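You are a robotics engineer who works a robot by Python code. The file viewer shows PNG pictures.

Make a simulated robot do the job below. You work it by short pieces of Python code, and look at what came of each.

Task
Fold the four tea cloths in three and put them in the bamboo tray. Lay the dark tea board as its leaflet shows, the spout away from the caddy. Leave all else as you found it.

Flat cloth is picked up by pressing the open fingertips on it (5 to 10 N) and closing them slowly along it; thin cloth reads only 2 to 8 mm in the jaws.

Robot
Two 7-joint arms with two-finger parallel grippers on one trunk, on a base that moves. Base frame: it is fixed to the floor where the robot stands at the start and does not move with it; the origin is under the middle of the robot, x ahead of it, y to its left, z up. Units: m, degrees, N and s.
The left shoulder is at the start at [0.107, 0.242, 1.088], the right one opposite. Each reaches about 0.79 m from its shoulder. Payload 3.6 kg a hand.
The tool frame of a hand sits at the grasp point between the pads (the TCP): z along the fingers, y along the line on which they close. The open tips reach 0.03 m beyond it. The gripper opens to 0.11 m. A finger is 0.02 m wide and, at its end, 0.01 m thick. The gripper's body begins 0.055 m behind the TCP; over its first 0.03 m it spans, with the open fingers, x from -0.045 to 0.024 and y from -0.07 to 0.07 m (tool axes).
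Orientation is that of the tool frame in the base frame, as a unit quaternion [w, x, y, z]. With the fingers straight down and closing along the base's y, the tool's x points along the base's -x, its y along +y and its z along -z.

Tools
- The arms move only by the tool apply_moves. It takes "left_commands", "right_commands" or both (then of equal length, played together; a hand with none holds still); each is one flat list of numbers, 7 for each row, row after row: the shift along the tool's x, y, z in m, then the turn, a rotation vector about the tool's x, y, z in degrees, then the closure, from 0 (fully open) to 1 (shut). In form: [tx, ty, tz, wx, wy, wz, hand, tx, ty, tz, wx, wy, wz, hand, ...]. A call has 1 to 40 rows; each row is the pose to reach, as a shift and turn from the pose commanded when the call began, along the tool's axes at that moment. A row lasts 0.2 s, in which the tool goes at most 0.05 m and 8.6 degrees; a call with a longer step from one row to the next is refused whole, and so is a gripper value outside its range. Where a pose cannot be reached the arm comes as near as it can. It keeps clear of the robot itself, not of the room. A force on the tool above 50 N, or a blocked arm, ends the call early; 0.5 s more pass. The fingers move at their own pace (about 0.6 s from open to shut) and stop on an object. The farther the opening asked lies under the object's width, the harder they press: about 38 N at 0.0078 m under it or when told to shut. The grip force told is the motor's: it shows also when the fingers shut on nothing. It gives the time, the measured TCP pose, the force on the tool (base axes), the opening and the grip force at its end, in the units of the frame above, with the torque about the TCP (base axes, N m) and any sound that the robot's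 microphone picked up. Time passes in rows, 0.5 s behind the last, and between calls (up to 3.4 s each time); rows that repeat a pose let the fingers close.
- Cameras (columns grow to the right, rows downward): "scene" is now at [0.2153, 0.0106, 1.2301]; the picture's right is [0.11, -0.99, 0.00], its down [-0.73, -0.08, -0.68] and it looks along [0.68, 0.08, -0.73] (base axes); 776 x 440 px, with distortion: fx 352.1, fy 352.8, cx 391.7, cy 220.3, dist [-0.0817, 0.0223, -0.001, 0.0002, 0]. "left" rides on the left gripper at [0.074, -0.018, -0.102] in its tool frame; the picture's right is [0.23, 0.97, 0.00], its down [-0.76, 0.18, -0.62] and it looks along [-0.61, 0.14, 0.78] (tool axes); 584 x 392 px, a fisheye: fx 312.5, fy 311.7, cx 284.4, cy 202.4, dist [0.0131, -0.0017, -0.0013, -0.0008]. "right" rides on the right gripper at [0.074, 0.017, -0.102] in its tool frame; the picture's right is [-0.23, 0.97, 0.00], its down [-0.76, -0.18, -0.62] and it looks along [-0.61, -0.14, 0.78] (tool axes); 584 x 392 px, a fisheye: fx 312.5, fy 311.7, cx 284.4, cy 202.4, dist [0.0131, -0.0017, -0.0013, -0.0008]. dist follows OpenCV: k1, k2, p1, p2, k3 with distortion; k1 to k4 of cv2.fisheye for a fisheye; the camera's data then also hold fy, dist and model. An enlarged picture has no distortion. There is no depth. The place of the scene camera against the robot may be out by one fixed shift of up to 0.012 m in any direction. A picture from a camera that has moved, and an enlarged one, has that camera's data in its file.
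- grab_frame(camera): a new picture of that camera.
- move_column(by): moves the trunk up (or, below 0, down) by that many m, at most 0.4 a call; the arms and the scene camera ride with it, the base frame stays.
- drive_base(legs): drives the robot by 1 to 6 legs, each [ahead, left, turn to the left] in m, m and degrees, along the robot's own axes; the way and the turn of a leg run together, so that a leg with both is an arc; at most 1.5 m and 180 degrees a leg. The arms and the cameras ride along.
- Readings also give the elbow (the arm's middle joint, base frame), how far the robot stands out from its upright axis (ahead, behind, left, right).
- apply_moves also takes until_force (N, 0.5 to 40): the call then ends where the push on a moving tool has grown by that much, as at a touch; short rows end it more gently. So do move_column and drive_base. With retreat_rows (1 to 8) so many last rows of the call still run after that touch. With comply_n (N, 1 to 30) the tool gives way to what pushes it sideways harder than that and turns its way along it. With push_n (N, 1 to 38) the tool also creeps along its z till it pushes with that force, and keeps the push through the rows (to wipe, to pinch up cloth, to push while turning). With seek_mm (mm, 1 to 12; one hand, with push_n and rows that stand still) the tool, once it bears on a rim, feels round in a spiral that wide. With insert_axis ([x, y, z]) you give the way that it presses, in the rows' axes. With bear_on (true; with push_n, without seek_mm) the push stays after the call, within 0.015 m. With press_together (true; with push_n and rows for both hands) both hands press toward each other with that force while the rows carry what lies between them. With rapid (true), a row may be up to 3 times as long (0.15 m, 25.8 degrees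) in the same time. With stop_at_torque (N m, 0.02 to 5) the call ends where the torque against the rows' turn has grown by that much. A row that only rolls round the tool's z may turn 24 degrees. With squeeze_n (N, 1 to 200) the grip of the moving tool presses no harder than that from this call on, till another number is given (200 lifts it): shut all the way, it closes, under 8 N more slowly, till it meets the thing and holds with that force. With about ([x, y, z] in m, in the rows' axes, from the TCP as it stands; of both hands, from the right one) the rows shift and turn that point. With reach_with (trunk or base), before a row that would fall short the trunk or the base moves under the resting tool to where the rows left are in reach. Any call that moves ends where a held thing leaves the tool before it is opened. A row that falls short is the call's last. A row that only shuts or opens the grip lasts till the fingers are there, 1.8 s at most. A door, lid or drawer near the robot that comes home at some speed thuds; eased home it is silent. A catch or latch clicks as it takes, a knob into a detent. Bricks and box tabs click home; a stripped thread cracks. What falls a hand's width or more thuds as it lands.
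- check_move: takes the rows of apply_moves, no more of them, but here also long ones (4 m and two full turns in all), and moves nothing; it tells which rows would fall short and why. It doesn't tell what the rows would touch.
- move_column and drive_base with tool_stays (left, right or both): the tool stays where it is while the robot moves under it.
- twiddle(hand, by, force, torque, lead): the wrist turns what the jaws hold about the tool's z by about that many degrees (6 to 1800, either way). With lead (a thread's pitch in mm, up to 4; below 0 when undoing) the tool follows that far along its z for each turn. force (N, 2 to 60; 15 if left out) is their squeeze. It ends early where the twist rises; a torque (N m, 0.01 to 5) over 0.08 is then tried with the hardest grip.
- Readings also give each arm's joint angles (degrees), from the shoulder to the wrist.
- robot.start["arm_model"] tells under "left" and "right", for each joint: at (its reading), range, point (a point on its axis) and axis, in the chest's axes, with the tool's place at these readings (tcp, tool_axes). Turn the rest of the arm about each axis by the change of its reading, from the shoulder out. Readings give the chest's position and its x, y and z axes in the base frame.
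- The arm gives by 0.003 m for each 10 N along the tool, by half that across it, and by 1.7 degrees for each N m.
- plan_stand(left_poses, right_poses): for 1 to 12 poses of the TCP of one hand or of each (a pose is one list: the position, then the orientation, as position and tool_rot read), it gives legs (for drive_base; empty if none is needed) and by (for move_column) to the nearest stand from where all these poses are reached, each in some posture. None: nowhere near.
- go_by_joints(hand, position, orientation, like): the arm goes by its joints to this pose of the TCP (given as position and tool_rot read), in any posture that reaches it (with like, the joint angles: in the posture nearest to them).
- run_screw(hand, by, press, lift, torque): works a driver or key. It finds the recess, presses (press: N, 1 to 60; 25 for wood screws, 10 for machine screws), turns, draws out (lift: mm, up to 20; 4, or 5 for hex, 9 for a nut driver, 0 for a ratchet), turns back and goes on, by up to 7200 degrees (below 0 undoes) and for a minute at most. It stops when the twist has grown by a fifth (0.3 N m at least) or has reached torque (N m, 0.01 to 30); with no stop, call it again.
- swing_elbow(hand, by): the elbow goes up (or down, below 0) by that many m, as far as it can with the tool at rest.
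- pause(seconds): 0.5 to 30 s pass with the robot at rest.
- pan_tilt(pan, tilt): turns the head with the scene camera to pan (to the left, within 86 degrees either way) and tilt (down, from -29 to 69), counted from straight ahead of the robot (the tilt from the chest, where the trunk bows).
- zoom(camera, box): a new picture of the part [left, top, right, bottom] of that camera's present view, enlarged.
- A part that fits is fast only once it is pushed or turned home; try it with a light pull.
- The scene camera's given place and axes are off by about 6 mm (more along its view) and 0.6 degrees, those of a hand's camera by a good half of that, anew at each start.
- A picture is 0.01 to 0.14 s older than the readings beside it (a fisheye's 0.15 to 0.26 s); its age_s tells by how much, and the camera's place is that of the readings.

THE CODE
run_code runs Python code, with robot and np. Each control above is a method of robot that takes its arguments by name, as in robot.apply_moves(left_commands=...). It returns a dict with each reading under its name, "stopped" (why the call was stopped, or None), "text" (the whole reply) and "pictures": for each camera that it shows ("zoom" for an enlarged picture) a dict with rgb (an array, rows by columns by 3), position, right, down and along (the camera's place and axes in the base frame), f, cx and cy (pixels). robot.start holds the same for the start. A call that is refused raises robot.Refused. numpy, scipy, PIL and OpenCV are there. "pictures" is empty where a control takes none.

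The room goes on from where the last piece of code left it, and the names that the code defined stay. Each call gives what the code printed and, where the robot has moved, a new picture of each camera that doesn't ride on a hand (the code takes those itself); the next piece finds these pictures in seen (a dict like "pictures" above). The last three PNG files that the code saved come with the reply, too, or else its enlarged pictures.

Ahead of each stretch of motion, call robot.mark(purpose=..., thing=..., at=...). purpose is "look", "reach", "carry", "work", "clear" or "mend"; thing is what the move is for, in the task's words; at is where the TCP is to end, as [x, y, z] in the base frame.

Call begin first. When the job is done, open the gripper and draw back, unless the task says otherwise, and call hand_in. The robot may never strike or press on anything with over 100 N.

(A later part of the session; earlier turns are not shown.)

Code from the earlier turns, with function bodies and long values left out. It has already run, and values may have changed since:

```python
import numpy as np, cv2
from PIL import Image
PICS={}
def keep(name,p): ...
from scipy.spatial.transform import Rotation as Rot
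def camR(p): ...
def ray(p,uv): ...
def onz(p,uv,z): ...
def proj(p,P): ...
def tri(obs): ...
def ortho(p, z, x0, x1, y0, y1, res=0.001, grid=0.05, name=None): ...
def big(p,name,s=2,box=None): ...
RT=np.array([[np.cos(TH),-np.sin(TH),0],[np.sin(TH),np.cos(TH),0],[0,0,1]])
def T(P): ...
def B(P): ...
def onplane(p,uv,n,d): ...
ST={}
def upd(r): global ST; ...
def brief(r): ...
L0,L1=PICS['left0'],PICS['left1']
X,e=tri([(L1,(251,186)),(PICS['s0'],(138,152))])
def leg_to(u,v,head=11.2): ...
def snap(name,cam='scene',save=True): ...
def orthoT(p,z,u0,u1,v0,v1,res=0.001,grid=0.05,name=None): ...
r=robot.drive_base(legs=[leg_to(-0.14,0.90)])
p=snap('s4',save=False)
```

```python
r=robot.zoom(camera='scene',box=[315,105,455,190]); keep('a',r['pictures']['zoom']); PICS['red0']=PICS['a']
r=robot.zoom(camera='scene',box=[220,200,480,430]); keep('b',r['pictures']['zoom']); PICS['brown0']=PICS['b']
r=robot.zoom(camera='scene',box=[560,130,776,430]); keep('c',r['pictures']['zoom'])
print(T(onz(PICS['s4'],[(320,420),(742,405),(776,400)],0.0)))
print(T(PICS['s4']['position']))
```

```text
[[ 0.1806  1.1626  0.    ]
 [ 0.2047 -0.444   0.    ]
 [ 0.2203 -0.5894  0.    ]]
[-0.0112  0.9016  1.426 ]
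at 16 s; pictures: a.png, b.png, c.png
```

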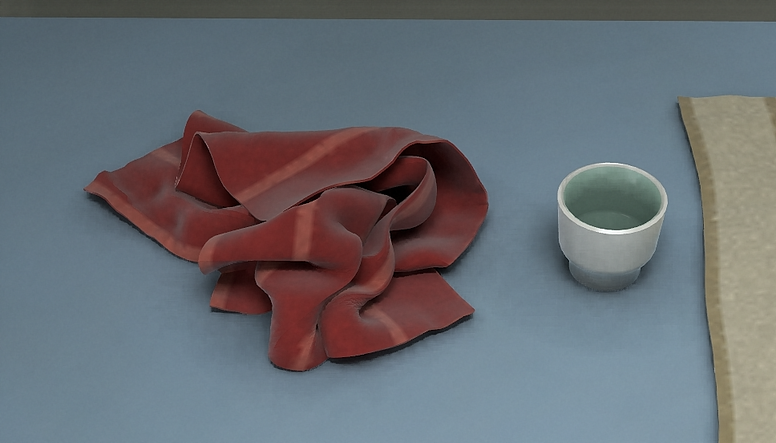

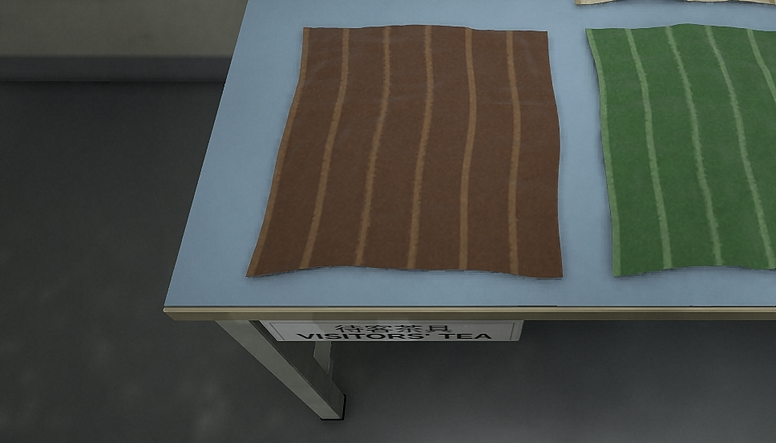

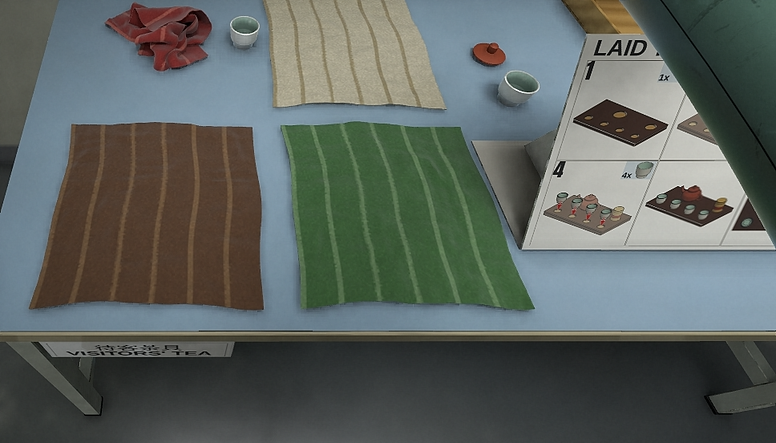

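```python
from scipy.spatial.transform import Slerp
ZT=0.795
RD=np.diag([-1.,1,-1])
def Rz(a): return Rot.from_euler('z',a,degrees=True).as_matrix()
def Ry(a): return Rot.from_euler('y',a,degrees=True).as_matrix()
def Rx(a): return Rot.from_euler('x',a,degrees=True).as_matrix()
def ori(yaw=0,tilt=0,roll=0):
    # table frame; tilt>0: gripper body leans away from the robot (+u); roll>0: body leans to -v
    return Ry(tilt)@Rx(roll)@Rz(yaw)@RD
def q2R(q): return Rot.from_quat([q[1],q[2],q[3],q[0]]).as_matrix()
def R2q(R):
    q=Rot.from_matrix(R).as_quat(); return [q[3],q[0],q[1],q[2]]
def cur(h): return T(ST[h+'_position']), RT.T@q2R(ST[h+'_tool_rot'])
def tip(h):
    p,R=cur(h); return p+R[:,2]*0.03
def tcp(tp,R): return np.array(tp,float)-R[:,2]*0.03
GR={'left':0.0,'right':0.0}
def cl(op): return float(np.clip(1-op/0.11,0,1))
def torows(h,poses,base=None):
    p0,R0=base or cur(h); out=[]
    for p,R,g in poses:
        out+=list(R0.T@(np.array(p)-p0))+list(Rot.from_matrix(R0.T@R).as_rotvec(degrees=True))+[g]
    return [float(x) for x in out]
from scipy.interpolate import PchipInterpolator
def plan(paths,vmax=0.04,wmax=7.5,nmin=2,ease=True):
    # paths: {hand:[(tcp,R,g),...]} with the same number of waypoints; returns dense rows
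    W={h:[(*cur(h),GR[h])]+list(w) for h,w in paths.items()}
    n=len(next(iter(W.values())))
    dur=[]
    for i in range(n-1):
        d=1e-3
        for w in W.values():
            d=max(d,np.linalg.norm(np.array(w[i+1][0])-w[i][0])/vmax,np.degrees(Rot.from_matrix(w[i][1].T@w[i+1][1]).magnitude())/wmax)
        dur.append(d)
    t=np.r_[0,np.cumsum(dur)]
    N=max(nmin,int(np.ceil(t[-1]+(1.5 if ease else 0))))
    while True:
        x=np.arange(1,N+1)/N
        if ease and N>3:
            a=min(0.3,1.5/N); vv=1/(1-a)
            x=np.where(x<a,vv*x*x/(2*a),np.where(x>1-a,1-vv*(1-x)**2/(2*a),vv*(x-a/2)))
        s=np.clip(x*t[-1],0,t[-1]); out={}; ok=True
        for h,w in W.items():
            P=np.array([a[0] for a in w],float)
            pos=PchipInterpolator(t,P)(s) if n>2 else np.array([np.interp(s,t,P[:,k]) for k in range(3)]).T
            Rs=Slerp(t,Rot.from_matrix([a[1] for a in w]))(s).as_matrix()
            g=np.interp(s,t,[a[2] for a in w])
            out[h]=[(pos[i],Rs[i],float(g[i])) for i in range(N)]
            PP=np.vstack([P[0],pos]); RR=[w[0][1]]+list(Rs)
            if np.linalg.norm(np.diff(PP,axis=0),axis=1).max()>0.048 or max(np.degrees(Rot.from_matrix(RR[i].T@RR[i+1]).magnitude()) for i in range(N))>8.3: ok=False
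        if ok: return out
        N+=1
def cmd(D): return {h+'_commands':torows(h,w) for h,w in D.items()}
def check(D):
    D={h:(w if len(w)<=40 else [w[i] for i in np.linspace(0,len(w)-1,40).round().astype(int)]) for h,w in D.items()}
    return robot.check_move(**cmd(D))['text']
def run(D,quiet=False,**kw):
    N=len(next(iter(D.values())))
    for i in range(0,N,40):
        d={h:w[i:i+40] for h,w in D.items()}
        r=robot.apply_moves(**cmd(d),**kw); upd(r)
        for h,w in d.items(): GR[h]=w[-1][2]
        if r['stopped']: break
    if not quiet: brief(r)
    return r
def mark(purpose,thing,pT): robot.mark(purpose=purpose,thing=thing,at=[round(float(x),3) for x in B(pT)])
for yl,yr in[(-90,90),(90,-90)]:
    D=plan({'left':[([0.22,1.085,0.95],ori(yl),cl(.03))],'right':[([0.25,0.7,1.12],ori(yr*0.7),cl(.03))]})
    print(yl,yr,len(D['left']),check(D))
    D=plan({'right':[([0.25,0.7,1.12],ori(yr*0.7),cl(.03)),([0.22,0.84,0.95],ori(yr),cl(.03))]})
    print(check(D))
```

```text
-90 90 15 left hand would fall short: row 8, 9, 10, 11, 12, 13, 14, 15 (row 8: joint 2, 6 at its end (1 is at the shoulder); short by 0.018 m and 3.0 degrees; another posture of the arm reaches the last pose; with reach_with the robot looks for a place from which the rows are in reach)
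right hand would fall short: row 7, 8, 9, 10, 11, 12, 13, 14, 15 (row 7: joint 2, 6 at its end (1 is at the shoulder); short by 0.011 m and 2.0 degrees; another posture of the arm reaches the last pose; with reach_with the robot looks for a place from which the rows are in reach)
right hand would fall short: row 5, 6, 7, 8, 9, 10, 11, 12, 13, 14, 15, 16 (row 5: joint 2, 6 at its end (1 is at the shoulder); short by 0.036 m and 7.0 degrees; another posture of the arm reaches the last pose; with reach_with the robot looks for a place from which the rows are in reach)
90 -90 15 left hand would fall short: row 8, 9, 10, 11, 12, 13, 14, 15 (row 8: joint 2, 6 at its end (1 is at the shoulder); short by 0.018 m and 3.0 degrees; another posture of the arm reaches the last pose; with reach_with the robot looks for a place from which the rows are in reach)
right hand would fall short: row 7, 8, 9, 10, 11, 12, 13, 14, 15 (row 7: joint 2, 6 at its end (1 is at the shoulder); short by 0.011 m and 2.0 degrees; another posture of the arm reaches the last pose; with reach_with the robot looks for a place from which the rows are in reach)
right hand would fall short: row 5, 6, 7, 8, 9, 10, 11, 12, 13, 14, 15, 16 (row 5: joint 2, 6 at its end (1 is at the shoulder); short by 0.035 m and 7.0 degrees; another posture of the arm reaches the last pose; with reach_with the robot looks for a place from which the rows are in reach)
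at 16 s; pictures: scene
```

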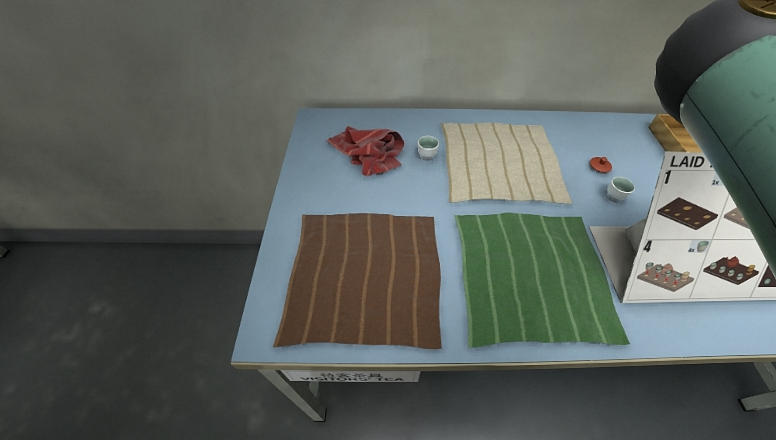

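```python
from scipy.optimize import least_squares
AM=robot.start['arm_model']
def fk(h,q):
    m=AM[h]; R=np.eye(3); t=np.zeros(3); pts=[]
    for i in range(7):
        pt=np.array(m['point'][i]); ax=np.array(m['axis'][i]); ax=ax/np.linalg.norm(ax)
        pts.append(R@pt+t)
        Ri=Rot.from_rotvec(ax*np.radians(q[i]-m['at'][i])).as_matrix()
        t=R@(pt-Ri@pt)+t; R=R@Ri
    return R@np.array(m['tcp'])+t, R@np.array(m['tool_axes']).T, np.array(pts)
def chestT(): return T(ST['chest position']), RT.T@np.array(ST['chest axes']).T
def fkT(h,q,ch=None):
    c,C=ch or chestT(); p,R,pts=fk(h,q); return C@p+c,C@R,pts@C.T+c
for h in('left','right'):
    p,R,pts=fkT(h,ST[h+'_joint angles']); print(h,p,cur(h)[0],np.degrees(Rot.from_matrix(R.T@cur(h)[1]).magnitude())); print(pts)
def ik(h,p,R,q0,ch=None,w=1e-4):
    lo,hi=np.array(AM[h]['range']).T
    def f(q):
        a,b,_=fkT(h,q,ch); return np.r_[a-p,0.2*Rot.from_matrix(b.T@R).as_rotvec(),w*np.radians(q-q0)]
    s=least_squares(f,np.clip(q0,lo+1,hi-1),bounds=(lo,hi),x_scale=30.,max_nfev=60)
    return s.x,np.linalg.norm(s.fun[:6])
rng=np.random.default_rng(0)
def allik(h,p,R,ch=None,n=30):
    lo,hi=np.array(AM[h]['range']).T; out=[]
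    for i in range(n):
        q,e=ik(h,np.array(p),R,rng.uniform(lo,hi),ch)
        if e<1e-3: out.append(q)
    return sorted(out,key=lambda q:q[1])
for h,p,y in[('left',[0.22,1.085,0.83],-90),('right',[0.22,0.84,0.83],-90)]:
    print(h)
    for q in allik(h,p,ori(y)): print(q.round(0),fkT(h,q)[2][3])
```

```text
left [0.2452 1.5062 1.2758] [0.2458 1.5064 1.2751] 0.07824595716448769
[[-0.0962  1.075   1.2906]
 [-0.0965  1.143   1.2906]
 [-0.0074  1.165   1.3094]
 [ 0.192   1.2426  1.362 ]
 [ 0.2288  1.3249  1.3967]
 [ 0.2458  1.5074  1.4658]
 [ 0.2457  1.507   1.4108]]
right [0.3485 0.405  1.1772] [0.349  0.4052 1.1765] 0.09765813017505594
[[-0.0949  0.7277  1.2907]
 [-0.0946  0.6596  1.2907]
 [-0.0015  0.668   1.2969]
 [ 0.2177  0.6589  1.3161]
 [ 0.2781  0.5852  1.3328]
 [ 0.3485  0.4057  1.3672]
 [ 0.3486  0.4055  1.3122]]
left
[  4. -13.   1. 103. 121. 128.  41.] [-0.0673  1.0733  0.9865]
[   5.    2.  -12.  103.   50. -131.  -30.] [-0.06    1.1465  0.9793]
[  7.   7. -17. 103. 140. 130.  61.] [-0.0537  1.1708  0.9814]
[  12.   18.  -29.  103.   64. -125.  -15.] [-0.0306  1.2281  0.9962]
[  14.   22.  -34.  103.   66. -122.  -12.] [-0.0207  1.245   1.0041]
[  91.   24. -143.  103. -123.   45.  168.] [0.193  1.2566 1.2515]
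[ 37.  38. -68. 103.  75. -99.  -1.] [0.0551 1.3158 1.0776]
[  39.   39.  -71.  103. -164.   98.  120.] [0.0597 1.3177 1.0825]
[  39.   39.  -71.  103. -164.   98.  120.] [0.0597 1.3177 1.0825]
[  39.   39.  -71.  103. -164.   98.  120.] [0.0597 1.3177 1.0825]
[  39.   39.  -71.  103. -164.   98.  120.] [0.0597 1.3177 1.0825]
[  43.   40.  -76.  103. -160.   94.  124.] [0.0705 1.3214 1.0943]
right
[   4.  -23.  -11.   94.   19. -122.  141.] [-0.064   0.7854  1.0053]
[   5.  -23.  -11.   94.  116.  122. -123.] [-0.0639  0.7851  1.0052]
[   6.  -17.  -16.   94.  120.  125. -119.] [-0.057   0.7592  0.996 ]
[  10.   -7.  -26.   94.   42. -128.  162.] [-0.038   0.7127  0.9871]
[  13.   -1.  -33.   94.   50. -128.  169.] [-0.0211  0.6831  0.987 ]
[  15.    1.  -35.   94.   53. -128.  172.] [-0.0136  0.6718  0.9882]
[  15.    1.  -35.   94.   53. -128.  172.] [-0.0136  0.6718  0.9882]
[  15.    1.  -35.   94.   53. -128.  172.] [-0.0136  0.6718  0.9882]
[  15.    1.  -35.   94.   53. -128.  172.] [-0.0136  0.6718  0.9882]
[  90.    3. -142.   94. -112.   45.   -4.] [0.2159 0.6623 1.2485]
[  73.   17. -116.   94. -136.   72.  -22.] [0.1865 0.5939 1.1688]
[  73.   17. -115.   94. -136.   73.  -22.] [0.1858 0.5932 1.1675]
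[  53.   21.  -89.   94. -159.   95.  -42.] [0.1317 0.5737 1.0917]
at 16 s; pictures: none, as the robot has not moved
```

```python
tg={'left':([0.22,1.085,0.98],ori(-90),[50,40,-70,100,75,-105,0]),'right':([0.22,0.84,0.98],ori(90),[55,25,-80,95,75,-105,0])}
QQ={}
for h,(p,R,q0) in tg.items():
    q,e=ik(h,np.array(p),R,np.array(q0,float)); QQ[h]=q; print(h,q.round(0),e)
    qa=np.array(ST[h+'_joint angles'])
    for s in np.linspace(0,1,9):
        a,b,pts=fkT(h,qa+(q-qa)*s); print('  ',round(s,2),'tcp',a.round(2),'z',b[:,2].round(2),'elb',pts[3].round(2),'wr',pts[5].round(2))
```

```text
left [  60.   46.  -75.  122.  103. -114.   19.] 6.602356956840718e-08
   0.0 tcp [0.25 1.51 1.28] z [-0.   -0.01 -1.  ] elb [0.19 1.24 1.36] wr [0.25 1.51 1.47]
   0.12 tcp [0.14 1.59 1.37] z [-0.37  0.52 -0.77] elb [0.19 1.26 1.34] wr [0.21 1.49 1.51]
   0.25 tcp [0.08 1.59 1.53] z [-0.6   0.79 -0.12] elb [0.19 1.27 1.32] wr [0.19 1.44 1.55]
   0.38 tcp [0.12 1.49 1.69] z [-0.48  0.61  0.62] elb [0.18 1.29 1.29] wr [0.21 1.37 1.57]
   0.5 tcp [0.23 1.3  1.74] z [-0.04  0.06  1.  ] elb [0.18 1.3  1.27] wr [0.24 1.29 1.55]
   0.62 tcp [0.36 1.11 1.63] z [ 0.45 -0.53  0.72] elb [0.16 1.31 1.24] wr [0.27 1.21 1.49]
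   0.75 tcp [0.41 0.99 1.39] z [ 0.62 -0.79 -0.04] elb [0.15 1.32 1.21] wr [0.29 1.14 1.4 ]
   0.88 tcp [0.34 1.   1.14] z [ 0.37 -0.55 -0.75] elb [0.13 1.34 1.19] wr [0.27 1.1  1.28]
   1.0 tcp [0.22 1.09 0.98] z [-0.  0. -1.] elb [0.1  1.35 1.17] wr [0.22 1.08 1.17]
right [  68.   25.  -85.  113.  104. -114.   34.] 1.494758899993268e-06
   0.0 tcp [0.35 0.41 1.18] z [ 0. -0. -1.] elb [0.22 0.66 1.32] wr [0.35 0.41 1.37]
   0.12 tcp [0.37 0.35 1.27] z [ 0.29 -0.27 -0.92] elb [0.22 0.64 1.31] wr [0.31 0.4  1.44]
   0.25 tcp [0.39 0.35 1.38] z [ 0.53 -0.49 -0.69] elb [0.22 0.63 1.29] wr [0.29 0.45 1.51]
   0.38 tcp [0.42 0.42 1.47] z [ 0.74 -0.53 -0.42] elb [0.22 0.62 1.28] wr [0.28 0.52 1.54]
   0.5 tcp [0.45 0.54 1.5 ] z [ 0.9  -0.38 -0.23] elb [0.21 0.61 1.26] wr [0.28 0.61 1.54]
   0.62 tcp [0.47 0.69 1.44] z [ 0.96 -0.11 -0.27] elb [0.21 0.6  1.24] wr [0.29 0.71 1.49]
   0.75 tcp [0.45 0.81 1.31] z [ 0.84  0.12 -0.52] elb [0.2  0.59 1.22] wr [0.29 0.78 1.41]
   0.88 tcp [0.37 0.86 1.13] z [ 0.51  0.17 -0.84] elb [0.19 0.57 1.19] wr [0.27 0.83 1.29]
   1.0 tcp [0.22 0.84 0.98] z [ 0.  0. -1.] elb [0.17 0.55 1.17] wr [0.22 0.84 1.17]
at 16 s; pictures: none, as the robot has not moved
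```

```python
g=cl(.03)
for t1 in(-35,-50,-65):
    D=plan({'right':[([0.36,0.62,1.17],ori(30,t1),g/2),([0.30,0.80,1.03],ori(70,t1*0.7),g),([0.22,0.84,0.93],ori(90),g)],
            'left':[([0.32,1.33,1.12],ori(-30,t1),g/2),([0.30,1.15,1.0],ori(-70,t1*0.7),g),([0.22,1.085,0.93],ori(-90),g)]})
    print(t1,len(D['left']),check(D))
for h,p,y in[('left',[0.22,1.085,0.93],-90),('right',[0.22,0.84,0.93],90)]:
    print(h)
    for q in allik(h,p,ori(y),n=40): print(q.round(0),fkT(h,q)[2][3])
```

```text
-35 18 right hand would fall short: row 8, 9, 10, 11, 12, 13, 14, 15, 16, 17, 18 (row 8: the arm would meet the robot's body; short by 0.019 m and 4.0 degrees; another posture of the arm reaches the last pose; with reach_with the robot looks for a place from which the rows are in reach)
-50 21 every row is in reach
-65 24 left hand would fall short: row 12, 13, 14, 15, 16, 17, 18, 19 (row 12: the arm would meet the robot's body; short by 0.009 m and 2.0 degrees; another posture of the arm reaches the last pose; with reach_with the robot looks for a place from which the rows are in reach)
left
[   9.  -23.    5.  117.   48. -164.  -32.] [-0.0397  1.0235  1.0065]
[  9. -23.   5. 117.  79. 164.  -0.] [-0.0396  1.0235  1.0065]
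[  9. -23.   5. 117.  79. 164.  -0.] [-0.0396  1.0235  1.0065]
[  9. -23.   5. 117.  79. 164.  -0.] [-0.0396  1.0235  1.0065]
[ 18.  20. -28. 117. 134. 163.  54.] [0.0009 1.2375 1.0081]
[  24.   28.  -37.  117.   97. -147.   17.] [0.0206 1.2754 1.0318]
[ 26.  31. -40. 117. 164. 143.  84.] [0.0278 1.2865 1.0412]
[  26.   31.  -40.  117.   96. -142.   16.] [0.0286 1.2879 1.0424]
[  33.   37.  -50.  117.   95. -131.   15.] [0.0472 1.3115 1.0688]
[  38.   39.  -56.  117.   94. -125.   14.] [0.0586 1.3229 1.086 ]
[  92.   40. -123.  117.   92.  -72.   12.] [0.1569 1.3259 1.2675]
[  89.   41. -119.  117.   92.  -75.   12.] [0.1515 1.3315 1.2555]
[  46.   43.  -66.  117. -164.  116.  116.] [0.0763 1.3361 1.1142]
[  46.   43.  -66.  117. -164.  116.  117.] [0.0767 1.3364 1.115 ]
[  46.   43.  -67.  117. -163.  115.  117.] [0.0774 1.3367 1.116 ]
[  82.   44. -110.  117. -135.   82.  145.] [0.14   1.3399 1.2312]
[  56.   45.  -78.  117.   93. -106.   13.] [0.0948 1.3447 1.1459]
[  75.   45. -101.  117. -140.   89.  140.] [0.1276 1.3453 1.2062]
[  59.   45.  -82.  117. -152.  104.  128.] [0.1005 1.3461 1.1557]
[  69.   46.  -94.  117. -144.   94.  136.] [0.1184 1.3471 1.1886]
[  66.   46.  -90.  117. -147.   97.  133.] [0.1125 1.3474 1.1776]
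[  66.   46.  -90.  117. -146.   97.  134.] [0.1131 1.3474 1.1786]
right
[   9.  -23.  -16.  108.   49. -162.   -9.] [-0.0429  0.7893  1.0101]
[  9. -23. -16. 108.  84. 162.  26.] [-0.0429  0.7892  1.0101]
[ 31.  12. -50. 108. 148. 152.  85.] [0.065  0.6149 1.0248]
[  35.   15.  -54.  108.   94. -146.   31.] [0.0768 0.6034 1.0345]
[  36.   15.  -55.  108.   94. -145.   31.] [0.0807 0.6    1.0379]
[  95.   16. -124.  108. -119.   68.  167.] [0.2125 0.5982 1.2789]
[ 37.  17. -57. 108. 164. 142. 100.] [0.0876 0.594  1.0443]
[  91.   18. -119.  108.   97.  -74.   24.] [0.2084 0.5862 1.2587]
[  45.   21.  -66.  108.   94. -131.   30.] [0.1125 0.5758 1.071 ]
[  78.   23. -105.  108. -137.   90.  153.] [0.1906 0.5642 1.2026]
[  77.   23. -104.  108.   96.  -91.   26.] [0.1893 0.5634 1.1995]
[  56.   24.  -79.  108. -164.  117.  130.] [0.1424 0.5613 1.1108]
[  75.   24. -100.  108. -141.   94.  150.] [0.184  0.5607 1.1869]
at 16 s; pictures: scene
```

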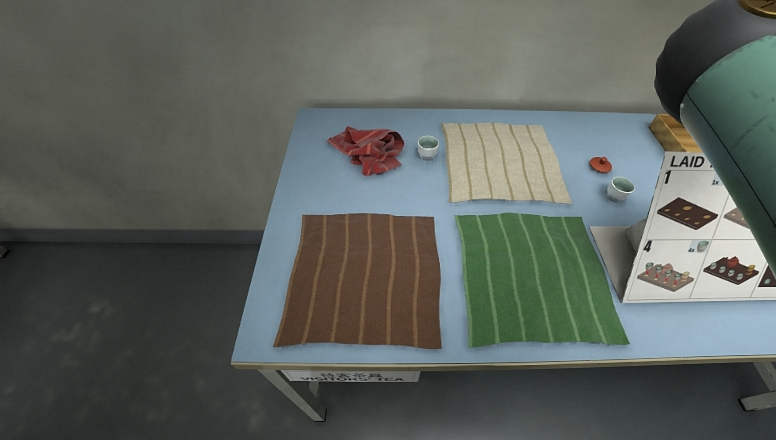

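```python
def gbj(h,p,R,like=None):
    kw={} if like is None else {'like':[float(x) for x in like]}
    r=robot.go_by_joints(hand=h,position=[float(x) for x in B(p)],orientation=[float(x) for x in R2q(RT@R)],**kw); brief(r); return r
mark('reach','brown tea cloth',[0.22,1.085,0.95])
try:
    gbj('left',[0.22,1.085,0.95],ori(-90),[52,44,-72,118,95,-112,14])
except robot.Refused as e: print('refused',e)
```

```text
t 22.5 stopped None
  left T [0.2203 1.0847 0.9493] F [0.0, -0.6, 0.1] open 0.11 gf 0.0 elbT [0.0931 1.3455 1.1439] q [54.3, 45.2, -73.2, 119.2, 96.7, -112.2, 15.9]
  right T [0.3492 0.4048 1.1761] F [0.1, -0.1, -0.1] open 0.11 gf 0.1 elbT [0.2179 0.6581 1.316 ] q [97.8, -4.9, 80.9, 73.3, -47.6, -124.3, -25.1]
  baseT [-0.1428  0.9035] 11.3 chestT [-0.1145  0.9009  1.292 ] travel [-0.405, 0.358]
at 22 s; pictures: scene
```

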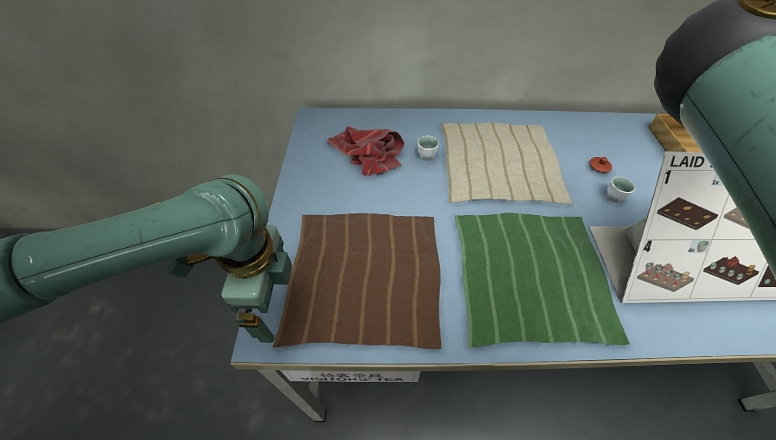

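```python
g=cl(.03); t1=-50
D=plan({'right':[([0.36,0.62,1.17],ori(30,t1),g/2),([0.30,0.80,1.03],ori(70,t1*0.7),g),([0.215,0.845,0.90],ori(90),g)],
        'left':[([0.22,1.085,0.935],ori(-90),g/2),([0.217,1.083,0.915],ori(-90),g),([0.215,1.082,0.90],ori(-90),g)]})
c=check(D); print(c)
if 'every row' in c:
    mark('reach','brown tea cloth',[0.215,0.845,0.90]); run(D)
    snap('l2','left',False); snap('r2','right',False)
    big(PICS['l2'],'a',1.6); big(PICS['r2'],'b',1.6)
```

```text
every row is in reach
t 27.8 stopped None
  left T [0.2154 1.082  0.9003] F [-0.3, -0.1, 0.5] open 0.0302 gf 0.0 elbT [0.0811 1.3368 1.1189] q [48.2, 43.2, -73.9, 114.3, 87.8, -106.6, 10.8]
  right T [0.2162 0.8453 0.9   ] F [-0.2, -0.2, 0.1] open 0.0297 gf 0.1 elbT [-0.0164  0.7046  0.9901] q [13.9, -5.6, -30.4, 104.8, 68.0, -156.9, 9.2]
  baseT [-0.1428  0.9035] 11.3 chestT [-0.1146  0.901   1.2916] travel [-0.405, 0.358]
   ["left joints allow a turn about the tool's z of: [180.0, -160.0]", "right joints allow a turn about the tool's z of: [0.0, -190.0]"]
at 28 s; pictures: scene, a.png, b.png
```

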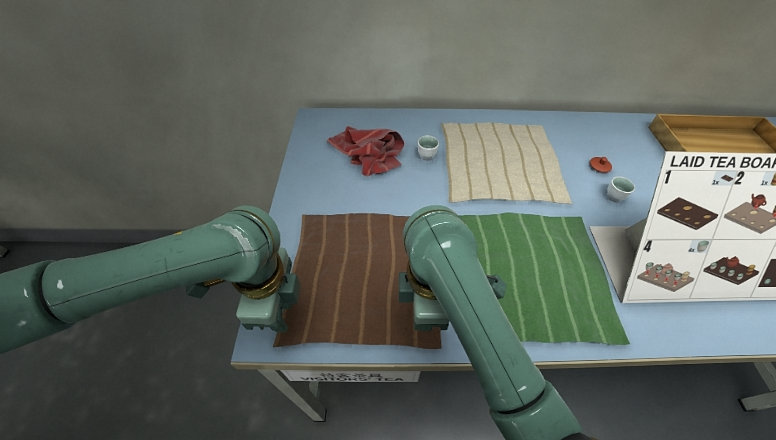

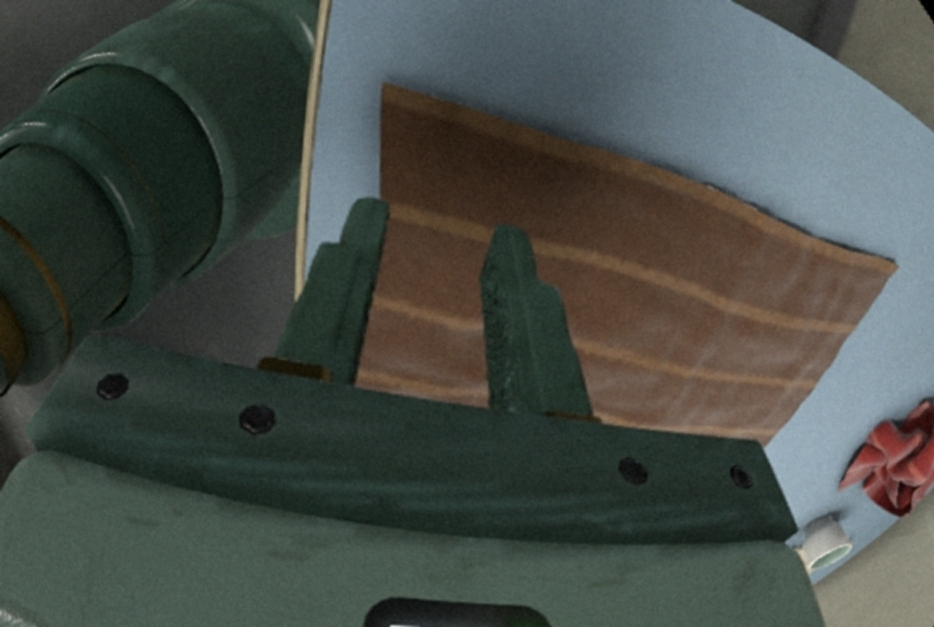

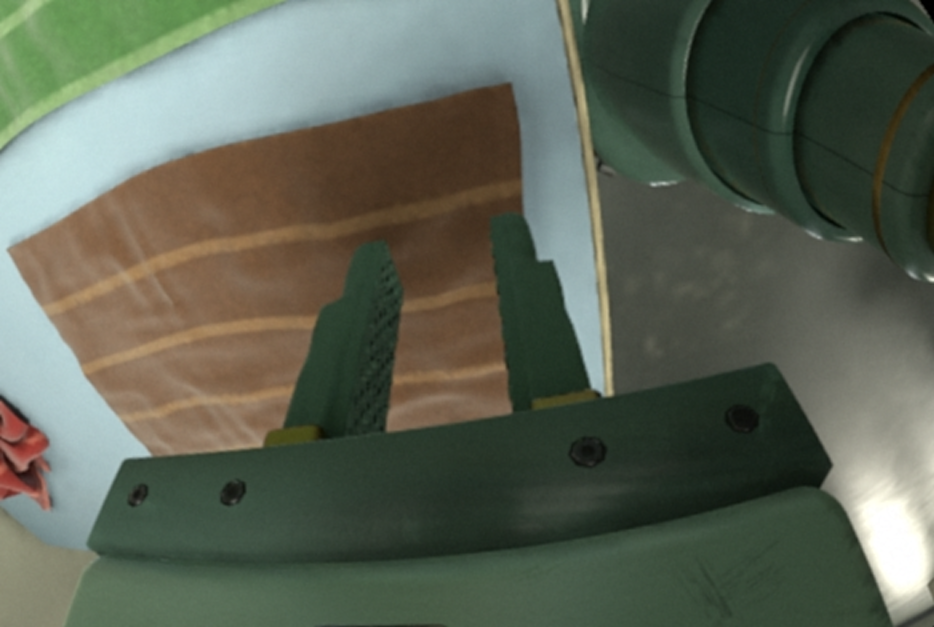

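```python
print('L corner',T(onz(PICS['l2'],[(384/1.6,82/1.6),(897/1.6,264/1.6)],ZT)),'R corner',T(onz(PICS['r2'],[(511/1.6,83/1.6),(8/1.6,249/1.6)],ZT)))
for nm,a,b in [('nl',('l2',(384/1.6,82/1.6)),(274,346.5)),('fl',('l2',(897/1.6,264/1.6)),(303,215)),('nr',('r2',(511/1.6,83/1.6)),(441.5,348.5)),('fr',('r2',(8/1.6,249/1.6)),(434,217))]:
    X,e=tri([(PICS[a[0]],a[1]),(PICS['s4'],b)]); print(nm,T(X),e)
r=robot.zoom(camera='right',box=[340,0,584,260]); keep('a',r['pictures']['zoom']); PICS['zr']=PICS['a']
r=robot.zoom(camera='left',box=[0,0,240,260]); keep('b',r['pictures']['zoom']); PICS['zl']=PICS['b']
i1=orthoT(PICS['zr'],0.0,-0.7,0.4,0.3,1.5,res=0.0025,grid=0.1); i2=orthoT(PICS['zl'],0.0,-0.7,0.4,0.3,1.5,res=0.0025,grid=0.1)
Image.fromarray(np.hstack([i1,i2])).save('c.png')
```

```text
L corner [[0.1771 1.1099 0.795 ]
 [0.498  1.1069 0.795 ]] R corner [[0.1853 0.8147 0.795 ]
 [0.4962 0.8075 0.795 ]]
nl [0.1824 1.1111 0.8131] [0.004485004430665871, 0.004485004430665841]
fl [0.494  1.1074 0.7976] [0.00020471799492917058, 0.0002047179949288321]
nr [0.1868 0.8135 0.8052] [0.0012969588919863986, 0.0012969588919862734]
fr [0.4859 0.8067 0.8017] [0.0004928516911143841, 0.0004928516911144214]
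at 28 s; pictures: a.png, b.png, c.png
```

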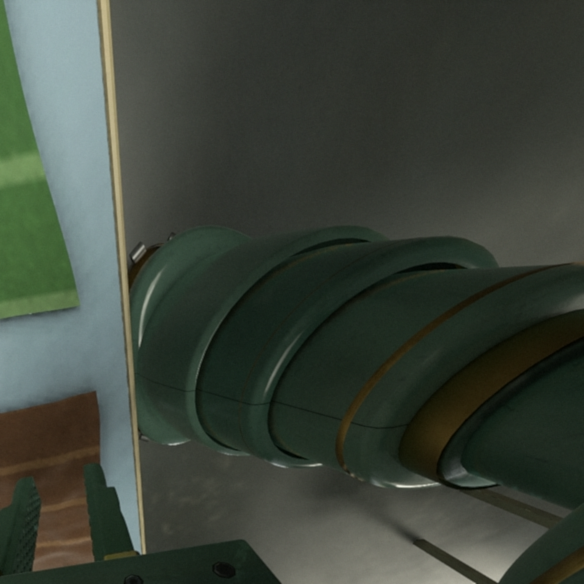

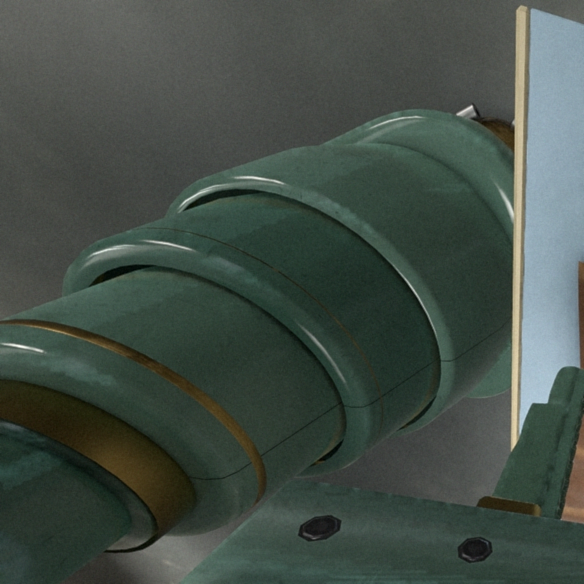

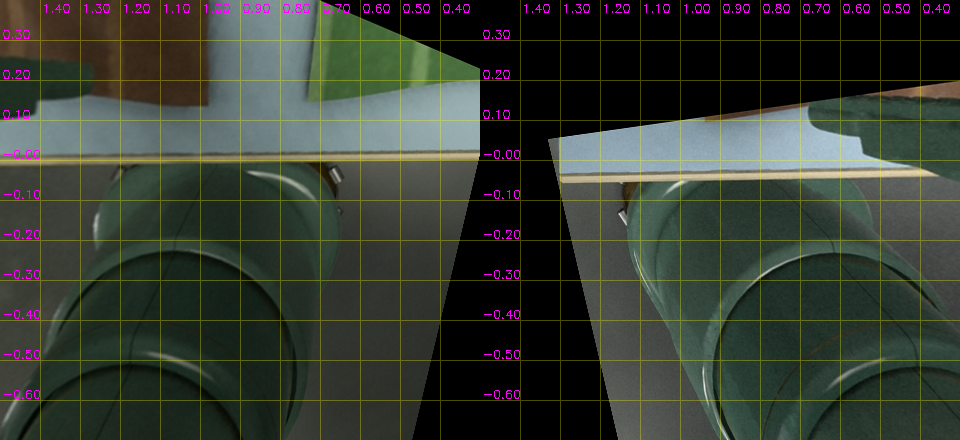

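```python
p=PICS['zr']; az=lambda uv:np.degrees(np.arctan2(*T(ray(p,uv)[0])[[1,0]]))%360
Dd=np.linalg.norm(T(p['position'])[:2]-np.array([-0.1428,0.9035]))
for a,b in [((370,230),(240,456)),((470,243),(315,467)),((570,264),(425,487)),((230,228),(170,445))]:
    print(Dd*np.sin(np.radians(abs(az(a)-az(b))/2)), T(p['position'])[2]+ (T(ray(p,a)[0])[2]/np.hypot(*ray(p,a)[0][:2]))*Dd*0.92)
mark('reach','brown tea cloth',[0.215,0.845,0.90])
r=robot.drive_base(legs=[leg_to(-0.045,0.90)],tool_stays='both'); brief(r)
snap('l3','left',False); snap('r3','right',False)
i1=orthoT(PICS['l3'],0.80,0.15,0.30,1.0,1.15,res=0.0003,grid=0.01); i2=orthoT(PICS['r3'],0.80,0.15,0.30,0.78,0.93,res=0.0003,grid=0.01)
Image.fromarray(np.hstack([i1[:500,:500],i2[:500,:500]])).save('c.png')
```

```text
0.13777880449934418 0.6059885055002807
0.10411252076801751 0.7056585590190689
0.07872654719609405 0.7712182996276633
0.20183641907760694 0.3140254995545011
t 29.0 stopped None
  left T [0.2147 1.0827 0.9001] F [-0.1, -0.5, 0.0] open 0.0302 gf 0.0 elbT [0.0848 1.34   1.119 ] q [47.7, 44.0, -74.3, 116.1, 87.2, -106.6, 11.9]
  right T [0.2161 0.8457 0.8998] F [0.2, 0.2, 0.0] open 0.0297 gf 0.1 elbT [-0.0171  0.7058  0.988 ] q [12.3, -5.8, -30.6, 106.4, 67.8, -157.8, 9.8]
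  baseT [-0.1308  0.9008] 11.4 chestT [-0.1062  0.9012  1.2913] travel [-0.405, 0.358]
   ['cut short: leg 1']
at 29 s; pictures: scene, c.png
```

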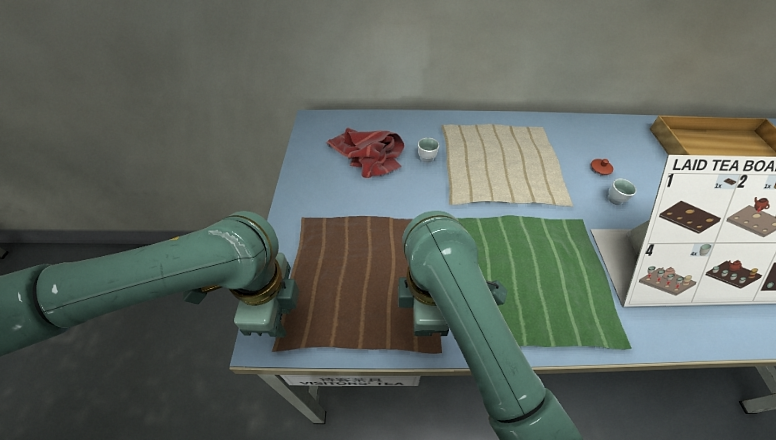

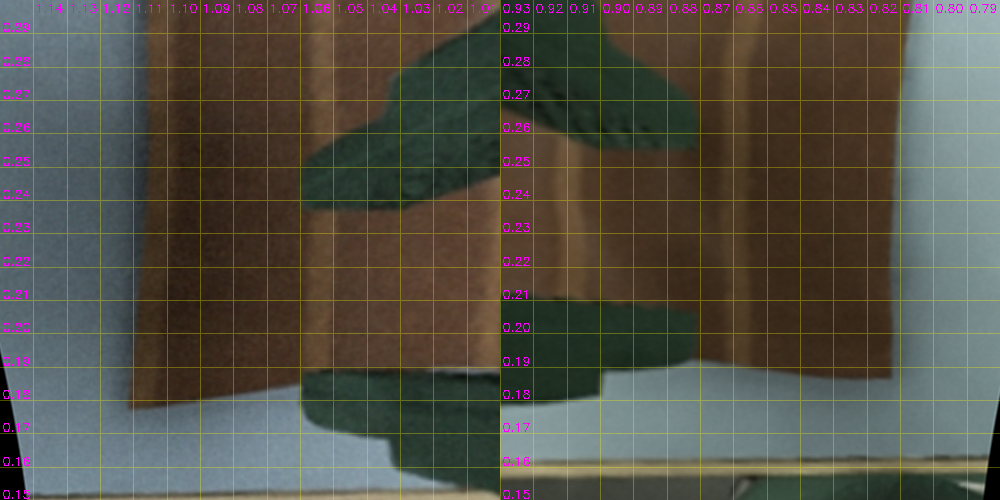

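```python
r=robot.swing_elbow(hand='right',by=0.13); brief(r)
r=robot.drive_base(legs=[leg_to(-0.045,0.90)],tool_stays='both'); brief(r)
snap('l3','left',False); snap('r3','right',False)
def fingerpts(h,op):
    p=np.array(ST[h+'_position']);R=q2R(ST[h+'_tool_rot']); out=[]
    for s in(-1,1):
        out.append([p+R@np.array(a) for a in [(0.01,s*op/2,0.0),(0.01,s*op/2,0.03),(-0.01,s*op/2,0.03),(-0.01,s*op/2,0.0)]])
        out.append([p+R@np.array(a) for a in [(0.01,s*op/2,0.03),(0.01,s*(op/2+0.01),0.03),(0.01,s*(op/2+0.01),0.0)]])
    return out
for h,nm,box in(('left','a',[200,100,360,230]),('right','b',[200,100,360,230])):
    z=robot.zoom(camera=h,box=box)['pictures']['zoom']; PICS['zt'+h]=z; im=z['rgb'].copy()
    for L in fingerpts(h,ST[h+'_opening']):
        cv2.polylines(im,[proj(z,L).round().astype(np.int32)],False,(255,255,0),1)
    Image.fromarray(im).save(nm+'.png')
```

```text
t 30.8 stopped None
  left T [0.2142 1.0825 0.9003] F [-0.1, -0.8, 0.1] open 0.0302 gf 0.1 elbT [0.0848 1.34   1.119 ] q [47.7, 44.0, -74.3, 116.2, 87.3, -106.7, 12.0]
  right T [0.2152 0.845  0.8998] F [0.0, 0.1, 0.1] open 0.0297 gf 0.1 elbT [0.1552 0.5626 1.115 ] q [57.7, 23.4, -86.6, 106.4, 89.3, -107.4, 27.0]
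  baseT [-0.1308  0.9008] 11.4 chestT [-0.1067  0.9011  1.2909] travel [-0.405, 0.358]
t 33.1 stopped None
  left T [0.2115 1.0822 0.9004] F [0.2, -0.3, 0.0] open 0.0302 gf 0.2 elbT [0.1378 1.3612 1.116 ] q [41.7, 49.6, -79.3, 131.6, 80.3, -108.3, 23.7]
  right T [0.2132 0.8454 0.8997] F [-0.1, 0.1, 0.1] open 0.0297 gf 0.0 elbT [0.2252 0.5569 1.1019] q [55.1, 24.3, -93.7, 120.3, 85.9, -111.3, 43.1]
  baseT [-0.0496  0.8992] 11.5 chestT [-0.0236  0.9     1.291 ] travel [-0.405, 0.359]
at 33 s; pictures: scene, a.png, b.png
```

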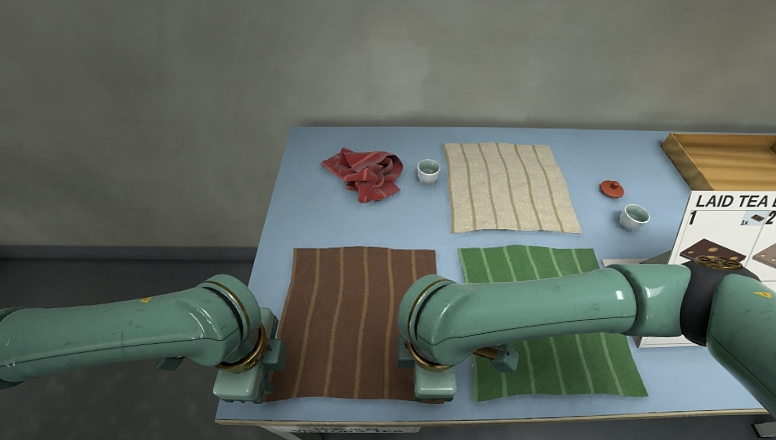

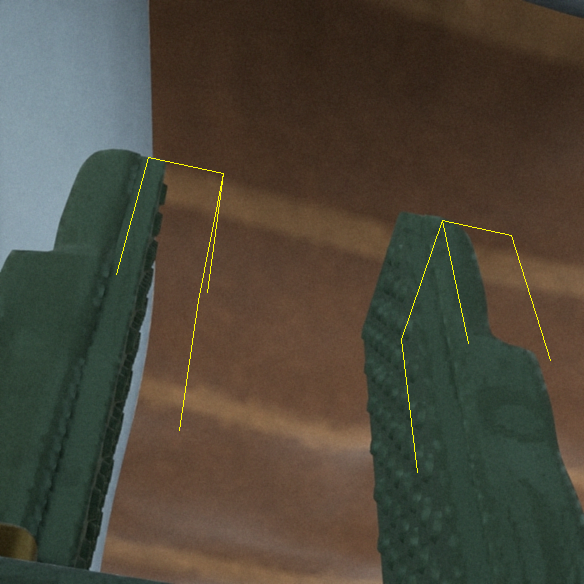

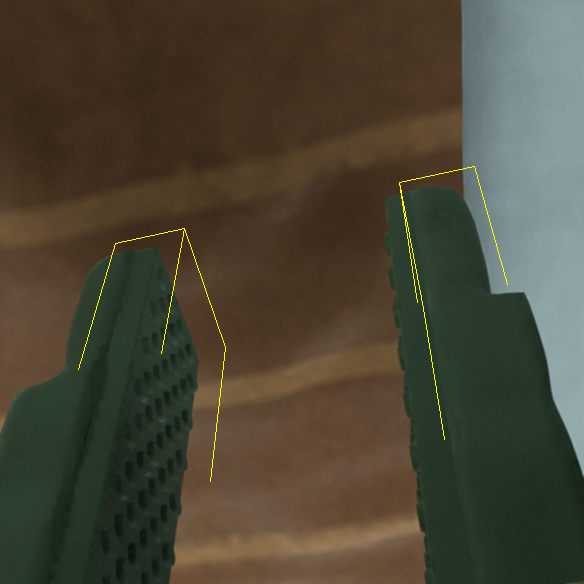

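```python
def toolpose(r,h): return np.array(r[h+'_position']),q2R(r[h+'_tool_rot'])
OFF={}
obs={'left':[(PICS['ztleft'],ST,[((0.01,-1,0.03),(166,163)),((0.01,1,0.03),(400,213)),((-0.01,1,0.03),(362,335))],1/4.),
             (PICS['left0'],robot.start,[((0.01,-1,0.03),(161,112)),((0.01,1,0.03),(386,160)),((-0.01,1,0.03),(373,187))],0.7)],
     'right':[(PICS['ztright'],ST,[((0.01,-1,0.03),(158,248)),((-0.01,-1,0.03),(198,362)),((0.01,1,0.03),(386,198))],1/4.),
             (PICS['right0'],robot.start,[((0.01,-1,0.03),(168,168)),((-0.01,-1,0.03),(181,192)),((0.01,1,0.03),(391,121))],0.7)]}
for h in obs:
    def f(x):
        out=[]
        for p,r,L,w in obs[h]:
            P,R=toolpose(r,h); q=dict(p); q['position']=p['position']+R@x[:3]
            for a,uv in L:
                out+=list(w*(proj(q,P+R@np.array([a[0],a[1]*(r[h+'_opening']+x[3])/2,a[2]]))[0]-uv))
        return np.r_[out,x[:3]*150]
    s=least_squares(f,np.zeros(4),x_scale=1e-3); OFF[h]=s.x[:3]; print(h,s.x,s.fun.round(1))
def fixcam(p,h):
    q=dict(p); q['position']=p['position']+q2R(ST[h+'_tool_rot'])@OFF[h]; return q
def snap(name,cam='scene',save=False):
    p=robot.grab_frame(camera=cam)['pictures'][cam]
    if cam!='scene': p=fixcam(p,cam)
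    PICS[name]=p
    if save: Image.fromarray(p['rgb']).save(name+'.png')
    return p
def zoom(name,cam,box,save=True):
    p=robot.zoom(camera=cam,box=[int(b) for b in box])['pictures']['zoom']
    if cam!='scene': p=fixcam(p,cam)
    PICS[name]=p
    if save: Image.fromarray(p['rgb']).save(name+'.png')
    return p
def hcat(ims,name):
    H=max(i.shape[0] for i in ims); Image.fromarray(np.hstack([np.pad(i,((0,H-i.shape[0]),(0,4),(0,0))) for i in ims])).save(name+'.png')
snap('l3','left'); snap('r3','right')
hcat([orthoT(PICS['l3'],0.80,0.15,0.55,0.95,1.15,res=0.0005,grid=0.02),orthoT(PICS['r3'],0.80,0.15,0.55,0.78,0.98,res=0.0005,grid=0.02)],'c')
```

```text
left [-0.0008  0.007   0.0008  0.0018] [-0.4 -1.3  0.2 -1.1  0.2 -1.2  0.7  1.9  0.3  0.2 -0.8  2.9 -0.1  1.
  0.1]
right [0.0011 0.0034 0.0007 0.0025] [-1.  -0.7 -0.4 -0.  -0.2 -0.6  0.5 -0.9  1.9  3.2  0.1 -0.3  0.2  0.5
  0.1]
at 33 s; pictures: c.png
```

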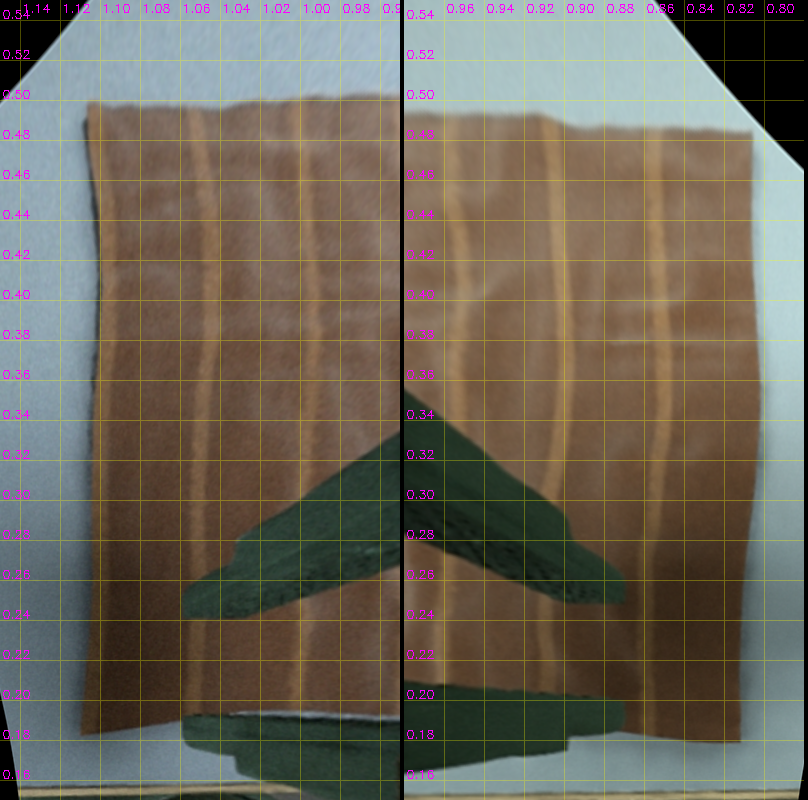

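```python
g=cl(.03)
mark('reach','brown tea cloth',[0.203,0.84,0.833])
D=plan({'left':[([0.210,1.082,0.843],ori(-90),g)],'right':[([0.203,0.84,0.843],ori(90),g)]},vmax=0.025)
run(D)
def still(hs,n,g=None): return {h:[(*cur(h),GR[h] if g is None else g)]*n for h in hs}
r=run(still(['left','right'],6),push_n=7)
print(r['text'])
snap('l4','left'); snap('r4','right'); hcat([PICS['l4']['rgb'],PICS['r4']['rgb']],'a')
```

```text
t 34.3 stopped None
  left T [0.2099 1.0823 0.8429] F [0.0, 0.0, 0.1] open 0.0302 gf 0.1 elbT [0.1237 1.3507 1.0941] q [35.8, 47.1, -80.6, 122.7, 69.5, -99.3, 16.0]
  right T [0.2034 0.8398 0.8423] F [0.0, 0.0, -0.1] open 0.0297 gf 0.0 elbT [0.1996 0.5538 1.0761] q [48.0, 24.9, -95.5, 113.8, 74.2, -103.6, 35.6]
  baseT [-0.0496  0.8992] 11.5 chestT [-0.0232  0.9001  1.291 ] travel [-0.405, 0.359]
   ["left joints allow a turn about the tool's z of: [210.0, -200.0]", "right joints allow a turn about the tool's z of: [180.0, -220.0]"]
t 35.8 stopped None
  left T [0.2106 1.0822 0.8329] F [-0.1, 1.3, 10.5] open 0.0302 gf 0.0 elbT [0.1215 1.3492 1.0909] q [34.9, 46.6, -80.8, 120.8, 67.5, -97.4, 14.6]
  right T [0.2031 0.8404 0.8313] F [0.7, 0.0, 4.2] open 0.0297 gf 0.0 elbT [0.1954 0.5546 1.0709] q [46.9, 24.6, -95.7, 111.9, 72.2, -101.6, 33.9]
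  baseT [-0.0496  0.8992] 11.5 chestT [-0.0238  0.9     1.2913] travel [-0.405, 0.359]
   ["left joints allow a turn about the tool's z of: [210.0, -200.0]", "right joints allow a turn about the tool's z of: [180.0, -220.0]"]
t: 35.8
left_position: [-0.0036, 1.1025, 0.8329]
left_tool_rot: [-0.001, 0.636, 0.772, 0.001]
left_wrist_force: [-0.1, 1.3, 10.5]
left_mean force: [-0.14, -0.19, 1.5]
left_ft_torque: [0.16, -0.05, 0.02]
left_opening: 0.0302
left_finger_force: 0.0
left_joint angles: [34.9, 46.6, -80.8, 120.8, 67.5, -97.4, 14.6]
left_elbow: [-0.1429, 1.3471, 1.0909]
right_position: [0.036, 0.8638, 0.8313]
right_tool_rot: [0.001, 0.772, -0.636, -0.002]
right_wrist_force: [0.7, 0.0, 4.2]
right_mean force: [0.07, 0.13, 0.53]
right_ft_torque: [-0.02, 0.03, 0.01]
right_opening: 0.0297
right_finger_force: 0.0
right_joint angles: [46.9, 24.6, -95.7, 111.9, 72.2, -101.6, 33.9]
right_elbow: [0.084, 0.582, 1.0709]
left joints allow a turn about the tool's z of: [210.0, -200.0]
right joints allow a turn about the tool's z of: [180.0, -220.0]
trunk travel left (down, up): [-0.405, 0.359]
robot x, y, heading: [-0.2233, 0.8724, 11.5]
stands out: [0.32, 0.29, 0.51, 0.4]
chest position: [-0.1981, 0.8782, 1.2913]
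chest axes: [[0.9785, 0.1938, -0.0699], [-0.1943, 0.9809, 0.0001], [0.0686, 0.0135, 0.9976]]
head pan, tilt: [0.0, 52.0]
at 36 s; pictures: scene, a.png
```

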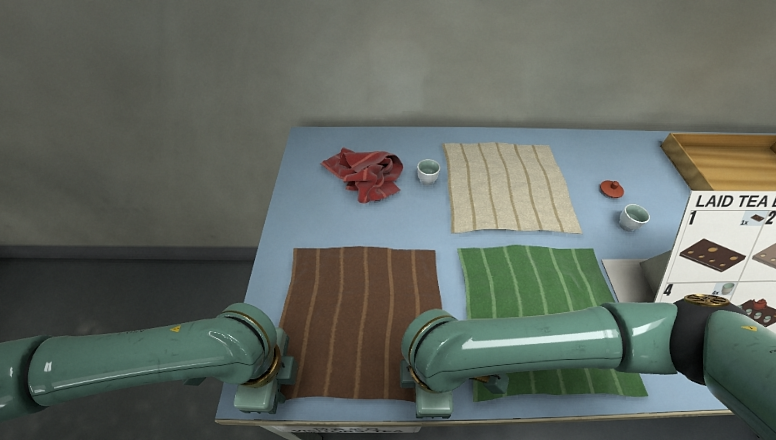

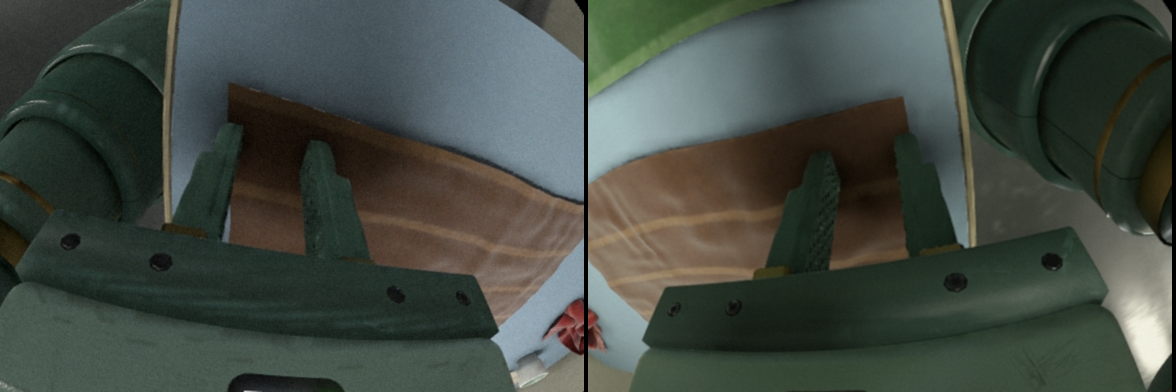

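```python
def pinch(hs,op0,shift,push=7,pre=1,n=6,post=2,quiet=False):
    D={}
    for h in hs:
        p,R=cur(h); s=np.array(shift[h] if isinstance(shift,dict) else shift,float); rows=[(p,R,cl(op0))]*pre
        for i in range(1,n+1):
            rows.append((p+s*min(1,(i+0.5)/n),R,cl(op0*(1-i/n))))
        rows+=[(p+s,R,1.0)]*post; D[h]=rows
    return run(D,push_n=push,quiet=quiet)
mark('work','brown tea cloth',[0.217,0.84,0.832])
r=pinch(['left','right'],0.03,[0.013,0,0],pre=2)
a=zoom('a1','left',[170,50,390,230],False); b=zoom('b1','right',[170,50,390,230],False); hcat([a['rgb'],b['rgb']],'a')
```

```text
t 38.0 stopped None
  left T [0.2224 1.0821 0.833 ] F [-1.9, -1.1, 7.1] open 0.0 gf 29.5 elbT [0.127  1.346  1.0911] q [36.0, 46.0, -80.1, 119.1, 68.9, -97.1, 13.1]
  right T [0.2147 0.8405 0.8309] F [-1.6, -0.1, 7.0] open 0.0 gf 29.5 elbT [0.1987 0.555  1.0739] q [47.6, 24.6, -94.9, 110.3, 73.0, -100.4, 31.3]
  baseT [-0.0496  0.8992] 11.5 chestT [-0.024   0.9     1.2911] travel [-0.405, 0.359]
   ["left joints allow a turn about the tool's z of: [190.0, -200.0]", "right joints allow a turn about the tool's z of: [180.0, -210.0]"]
at 38 s; pictures: scene, a.png
```

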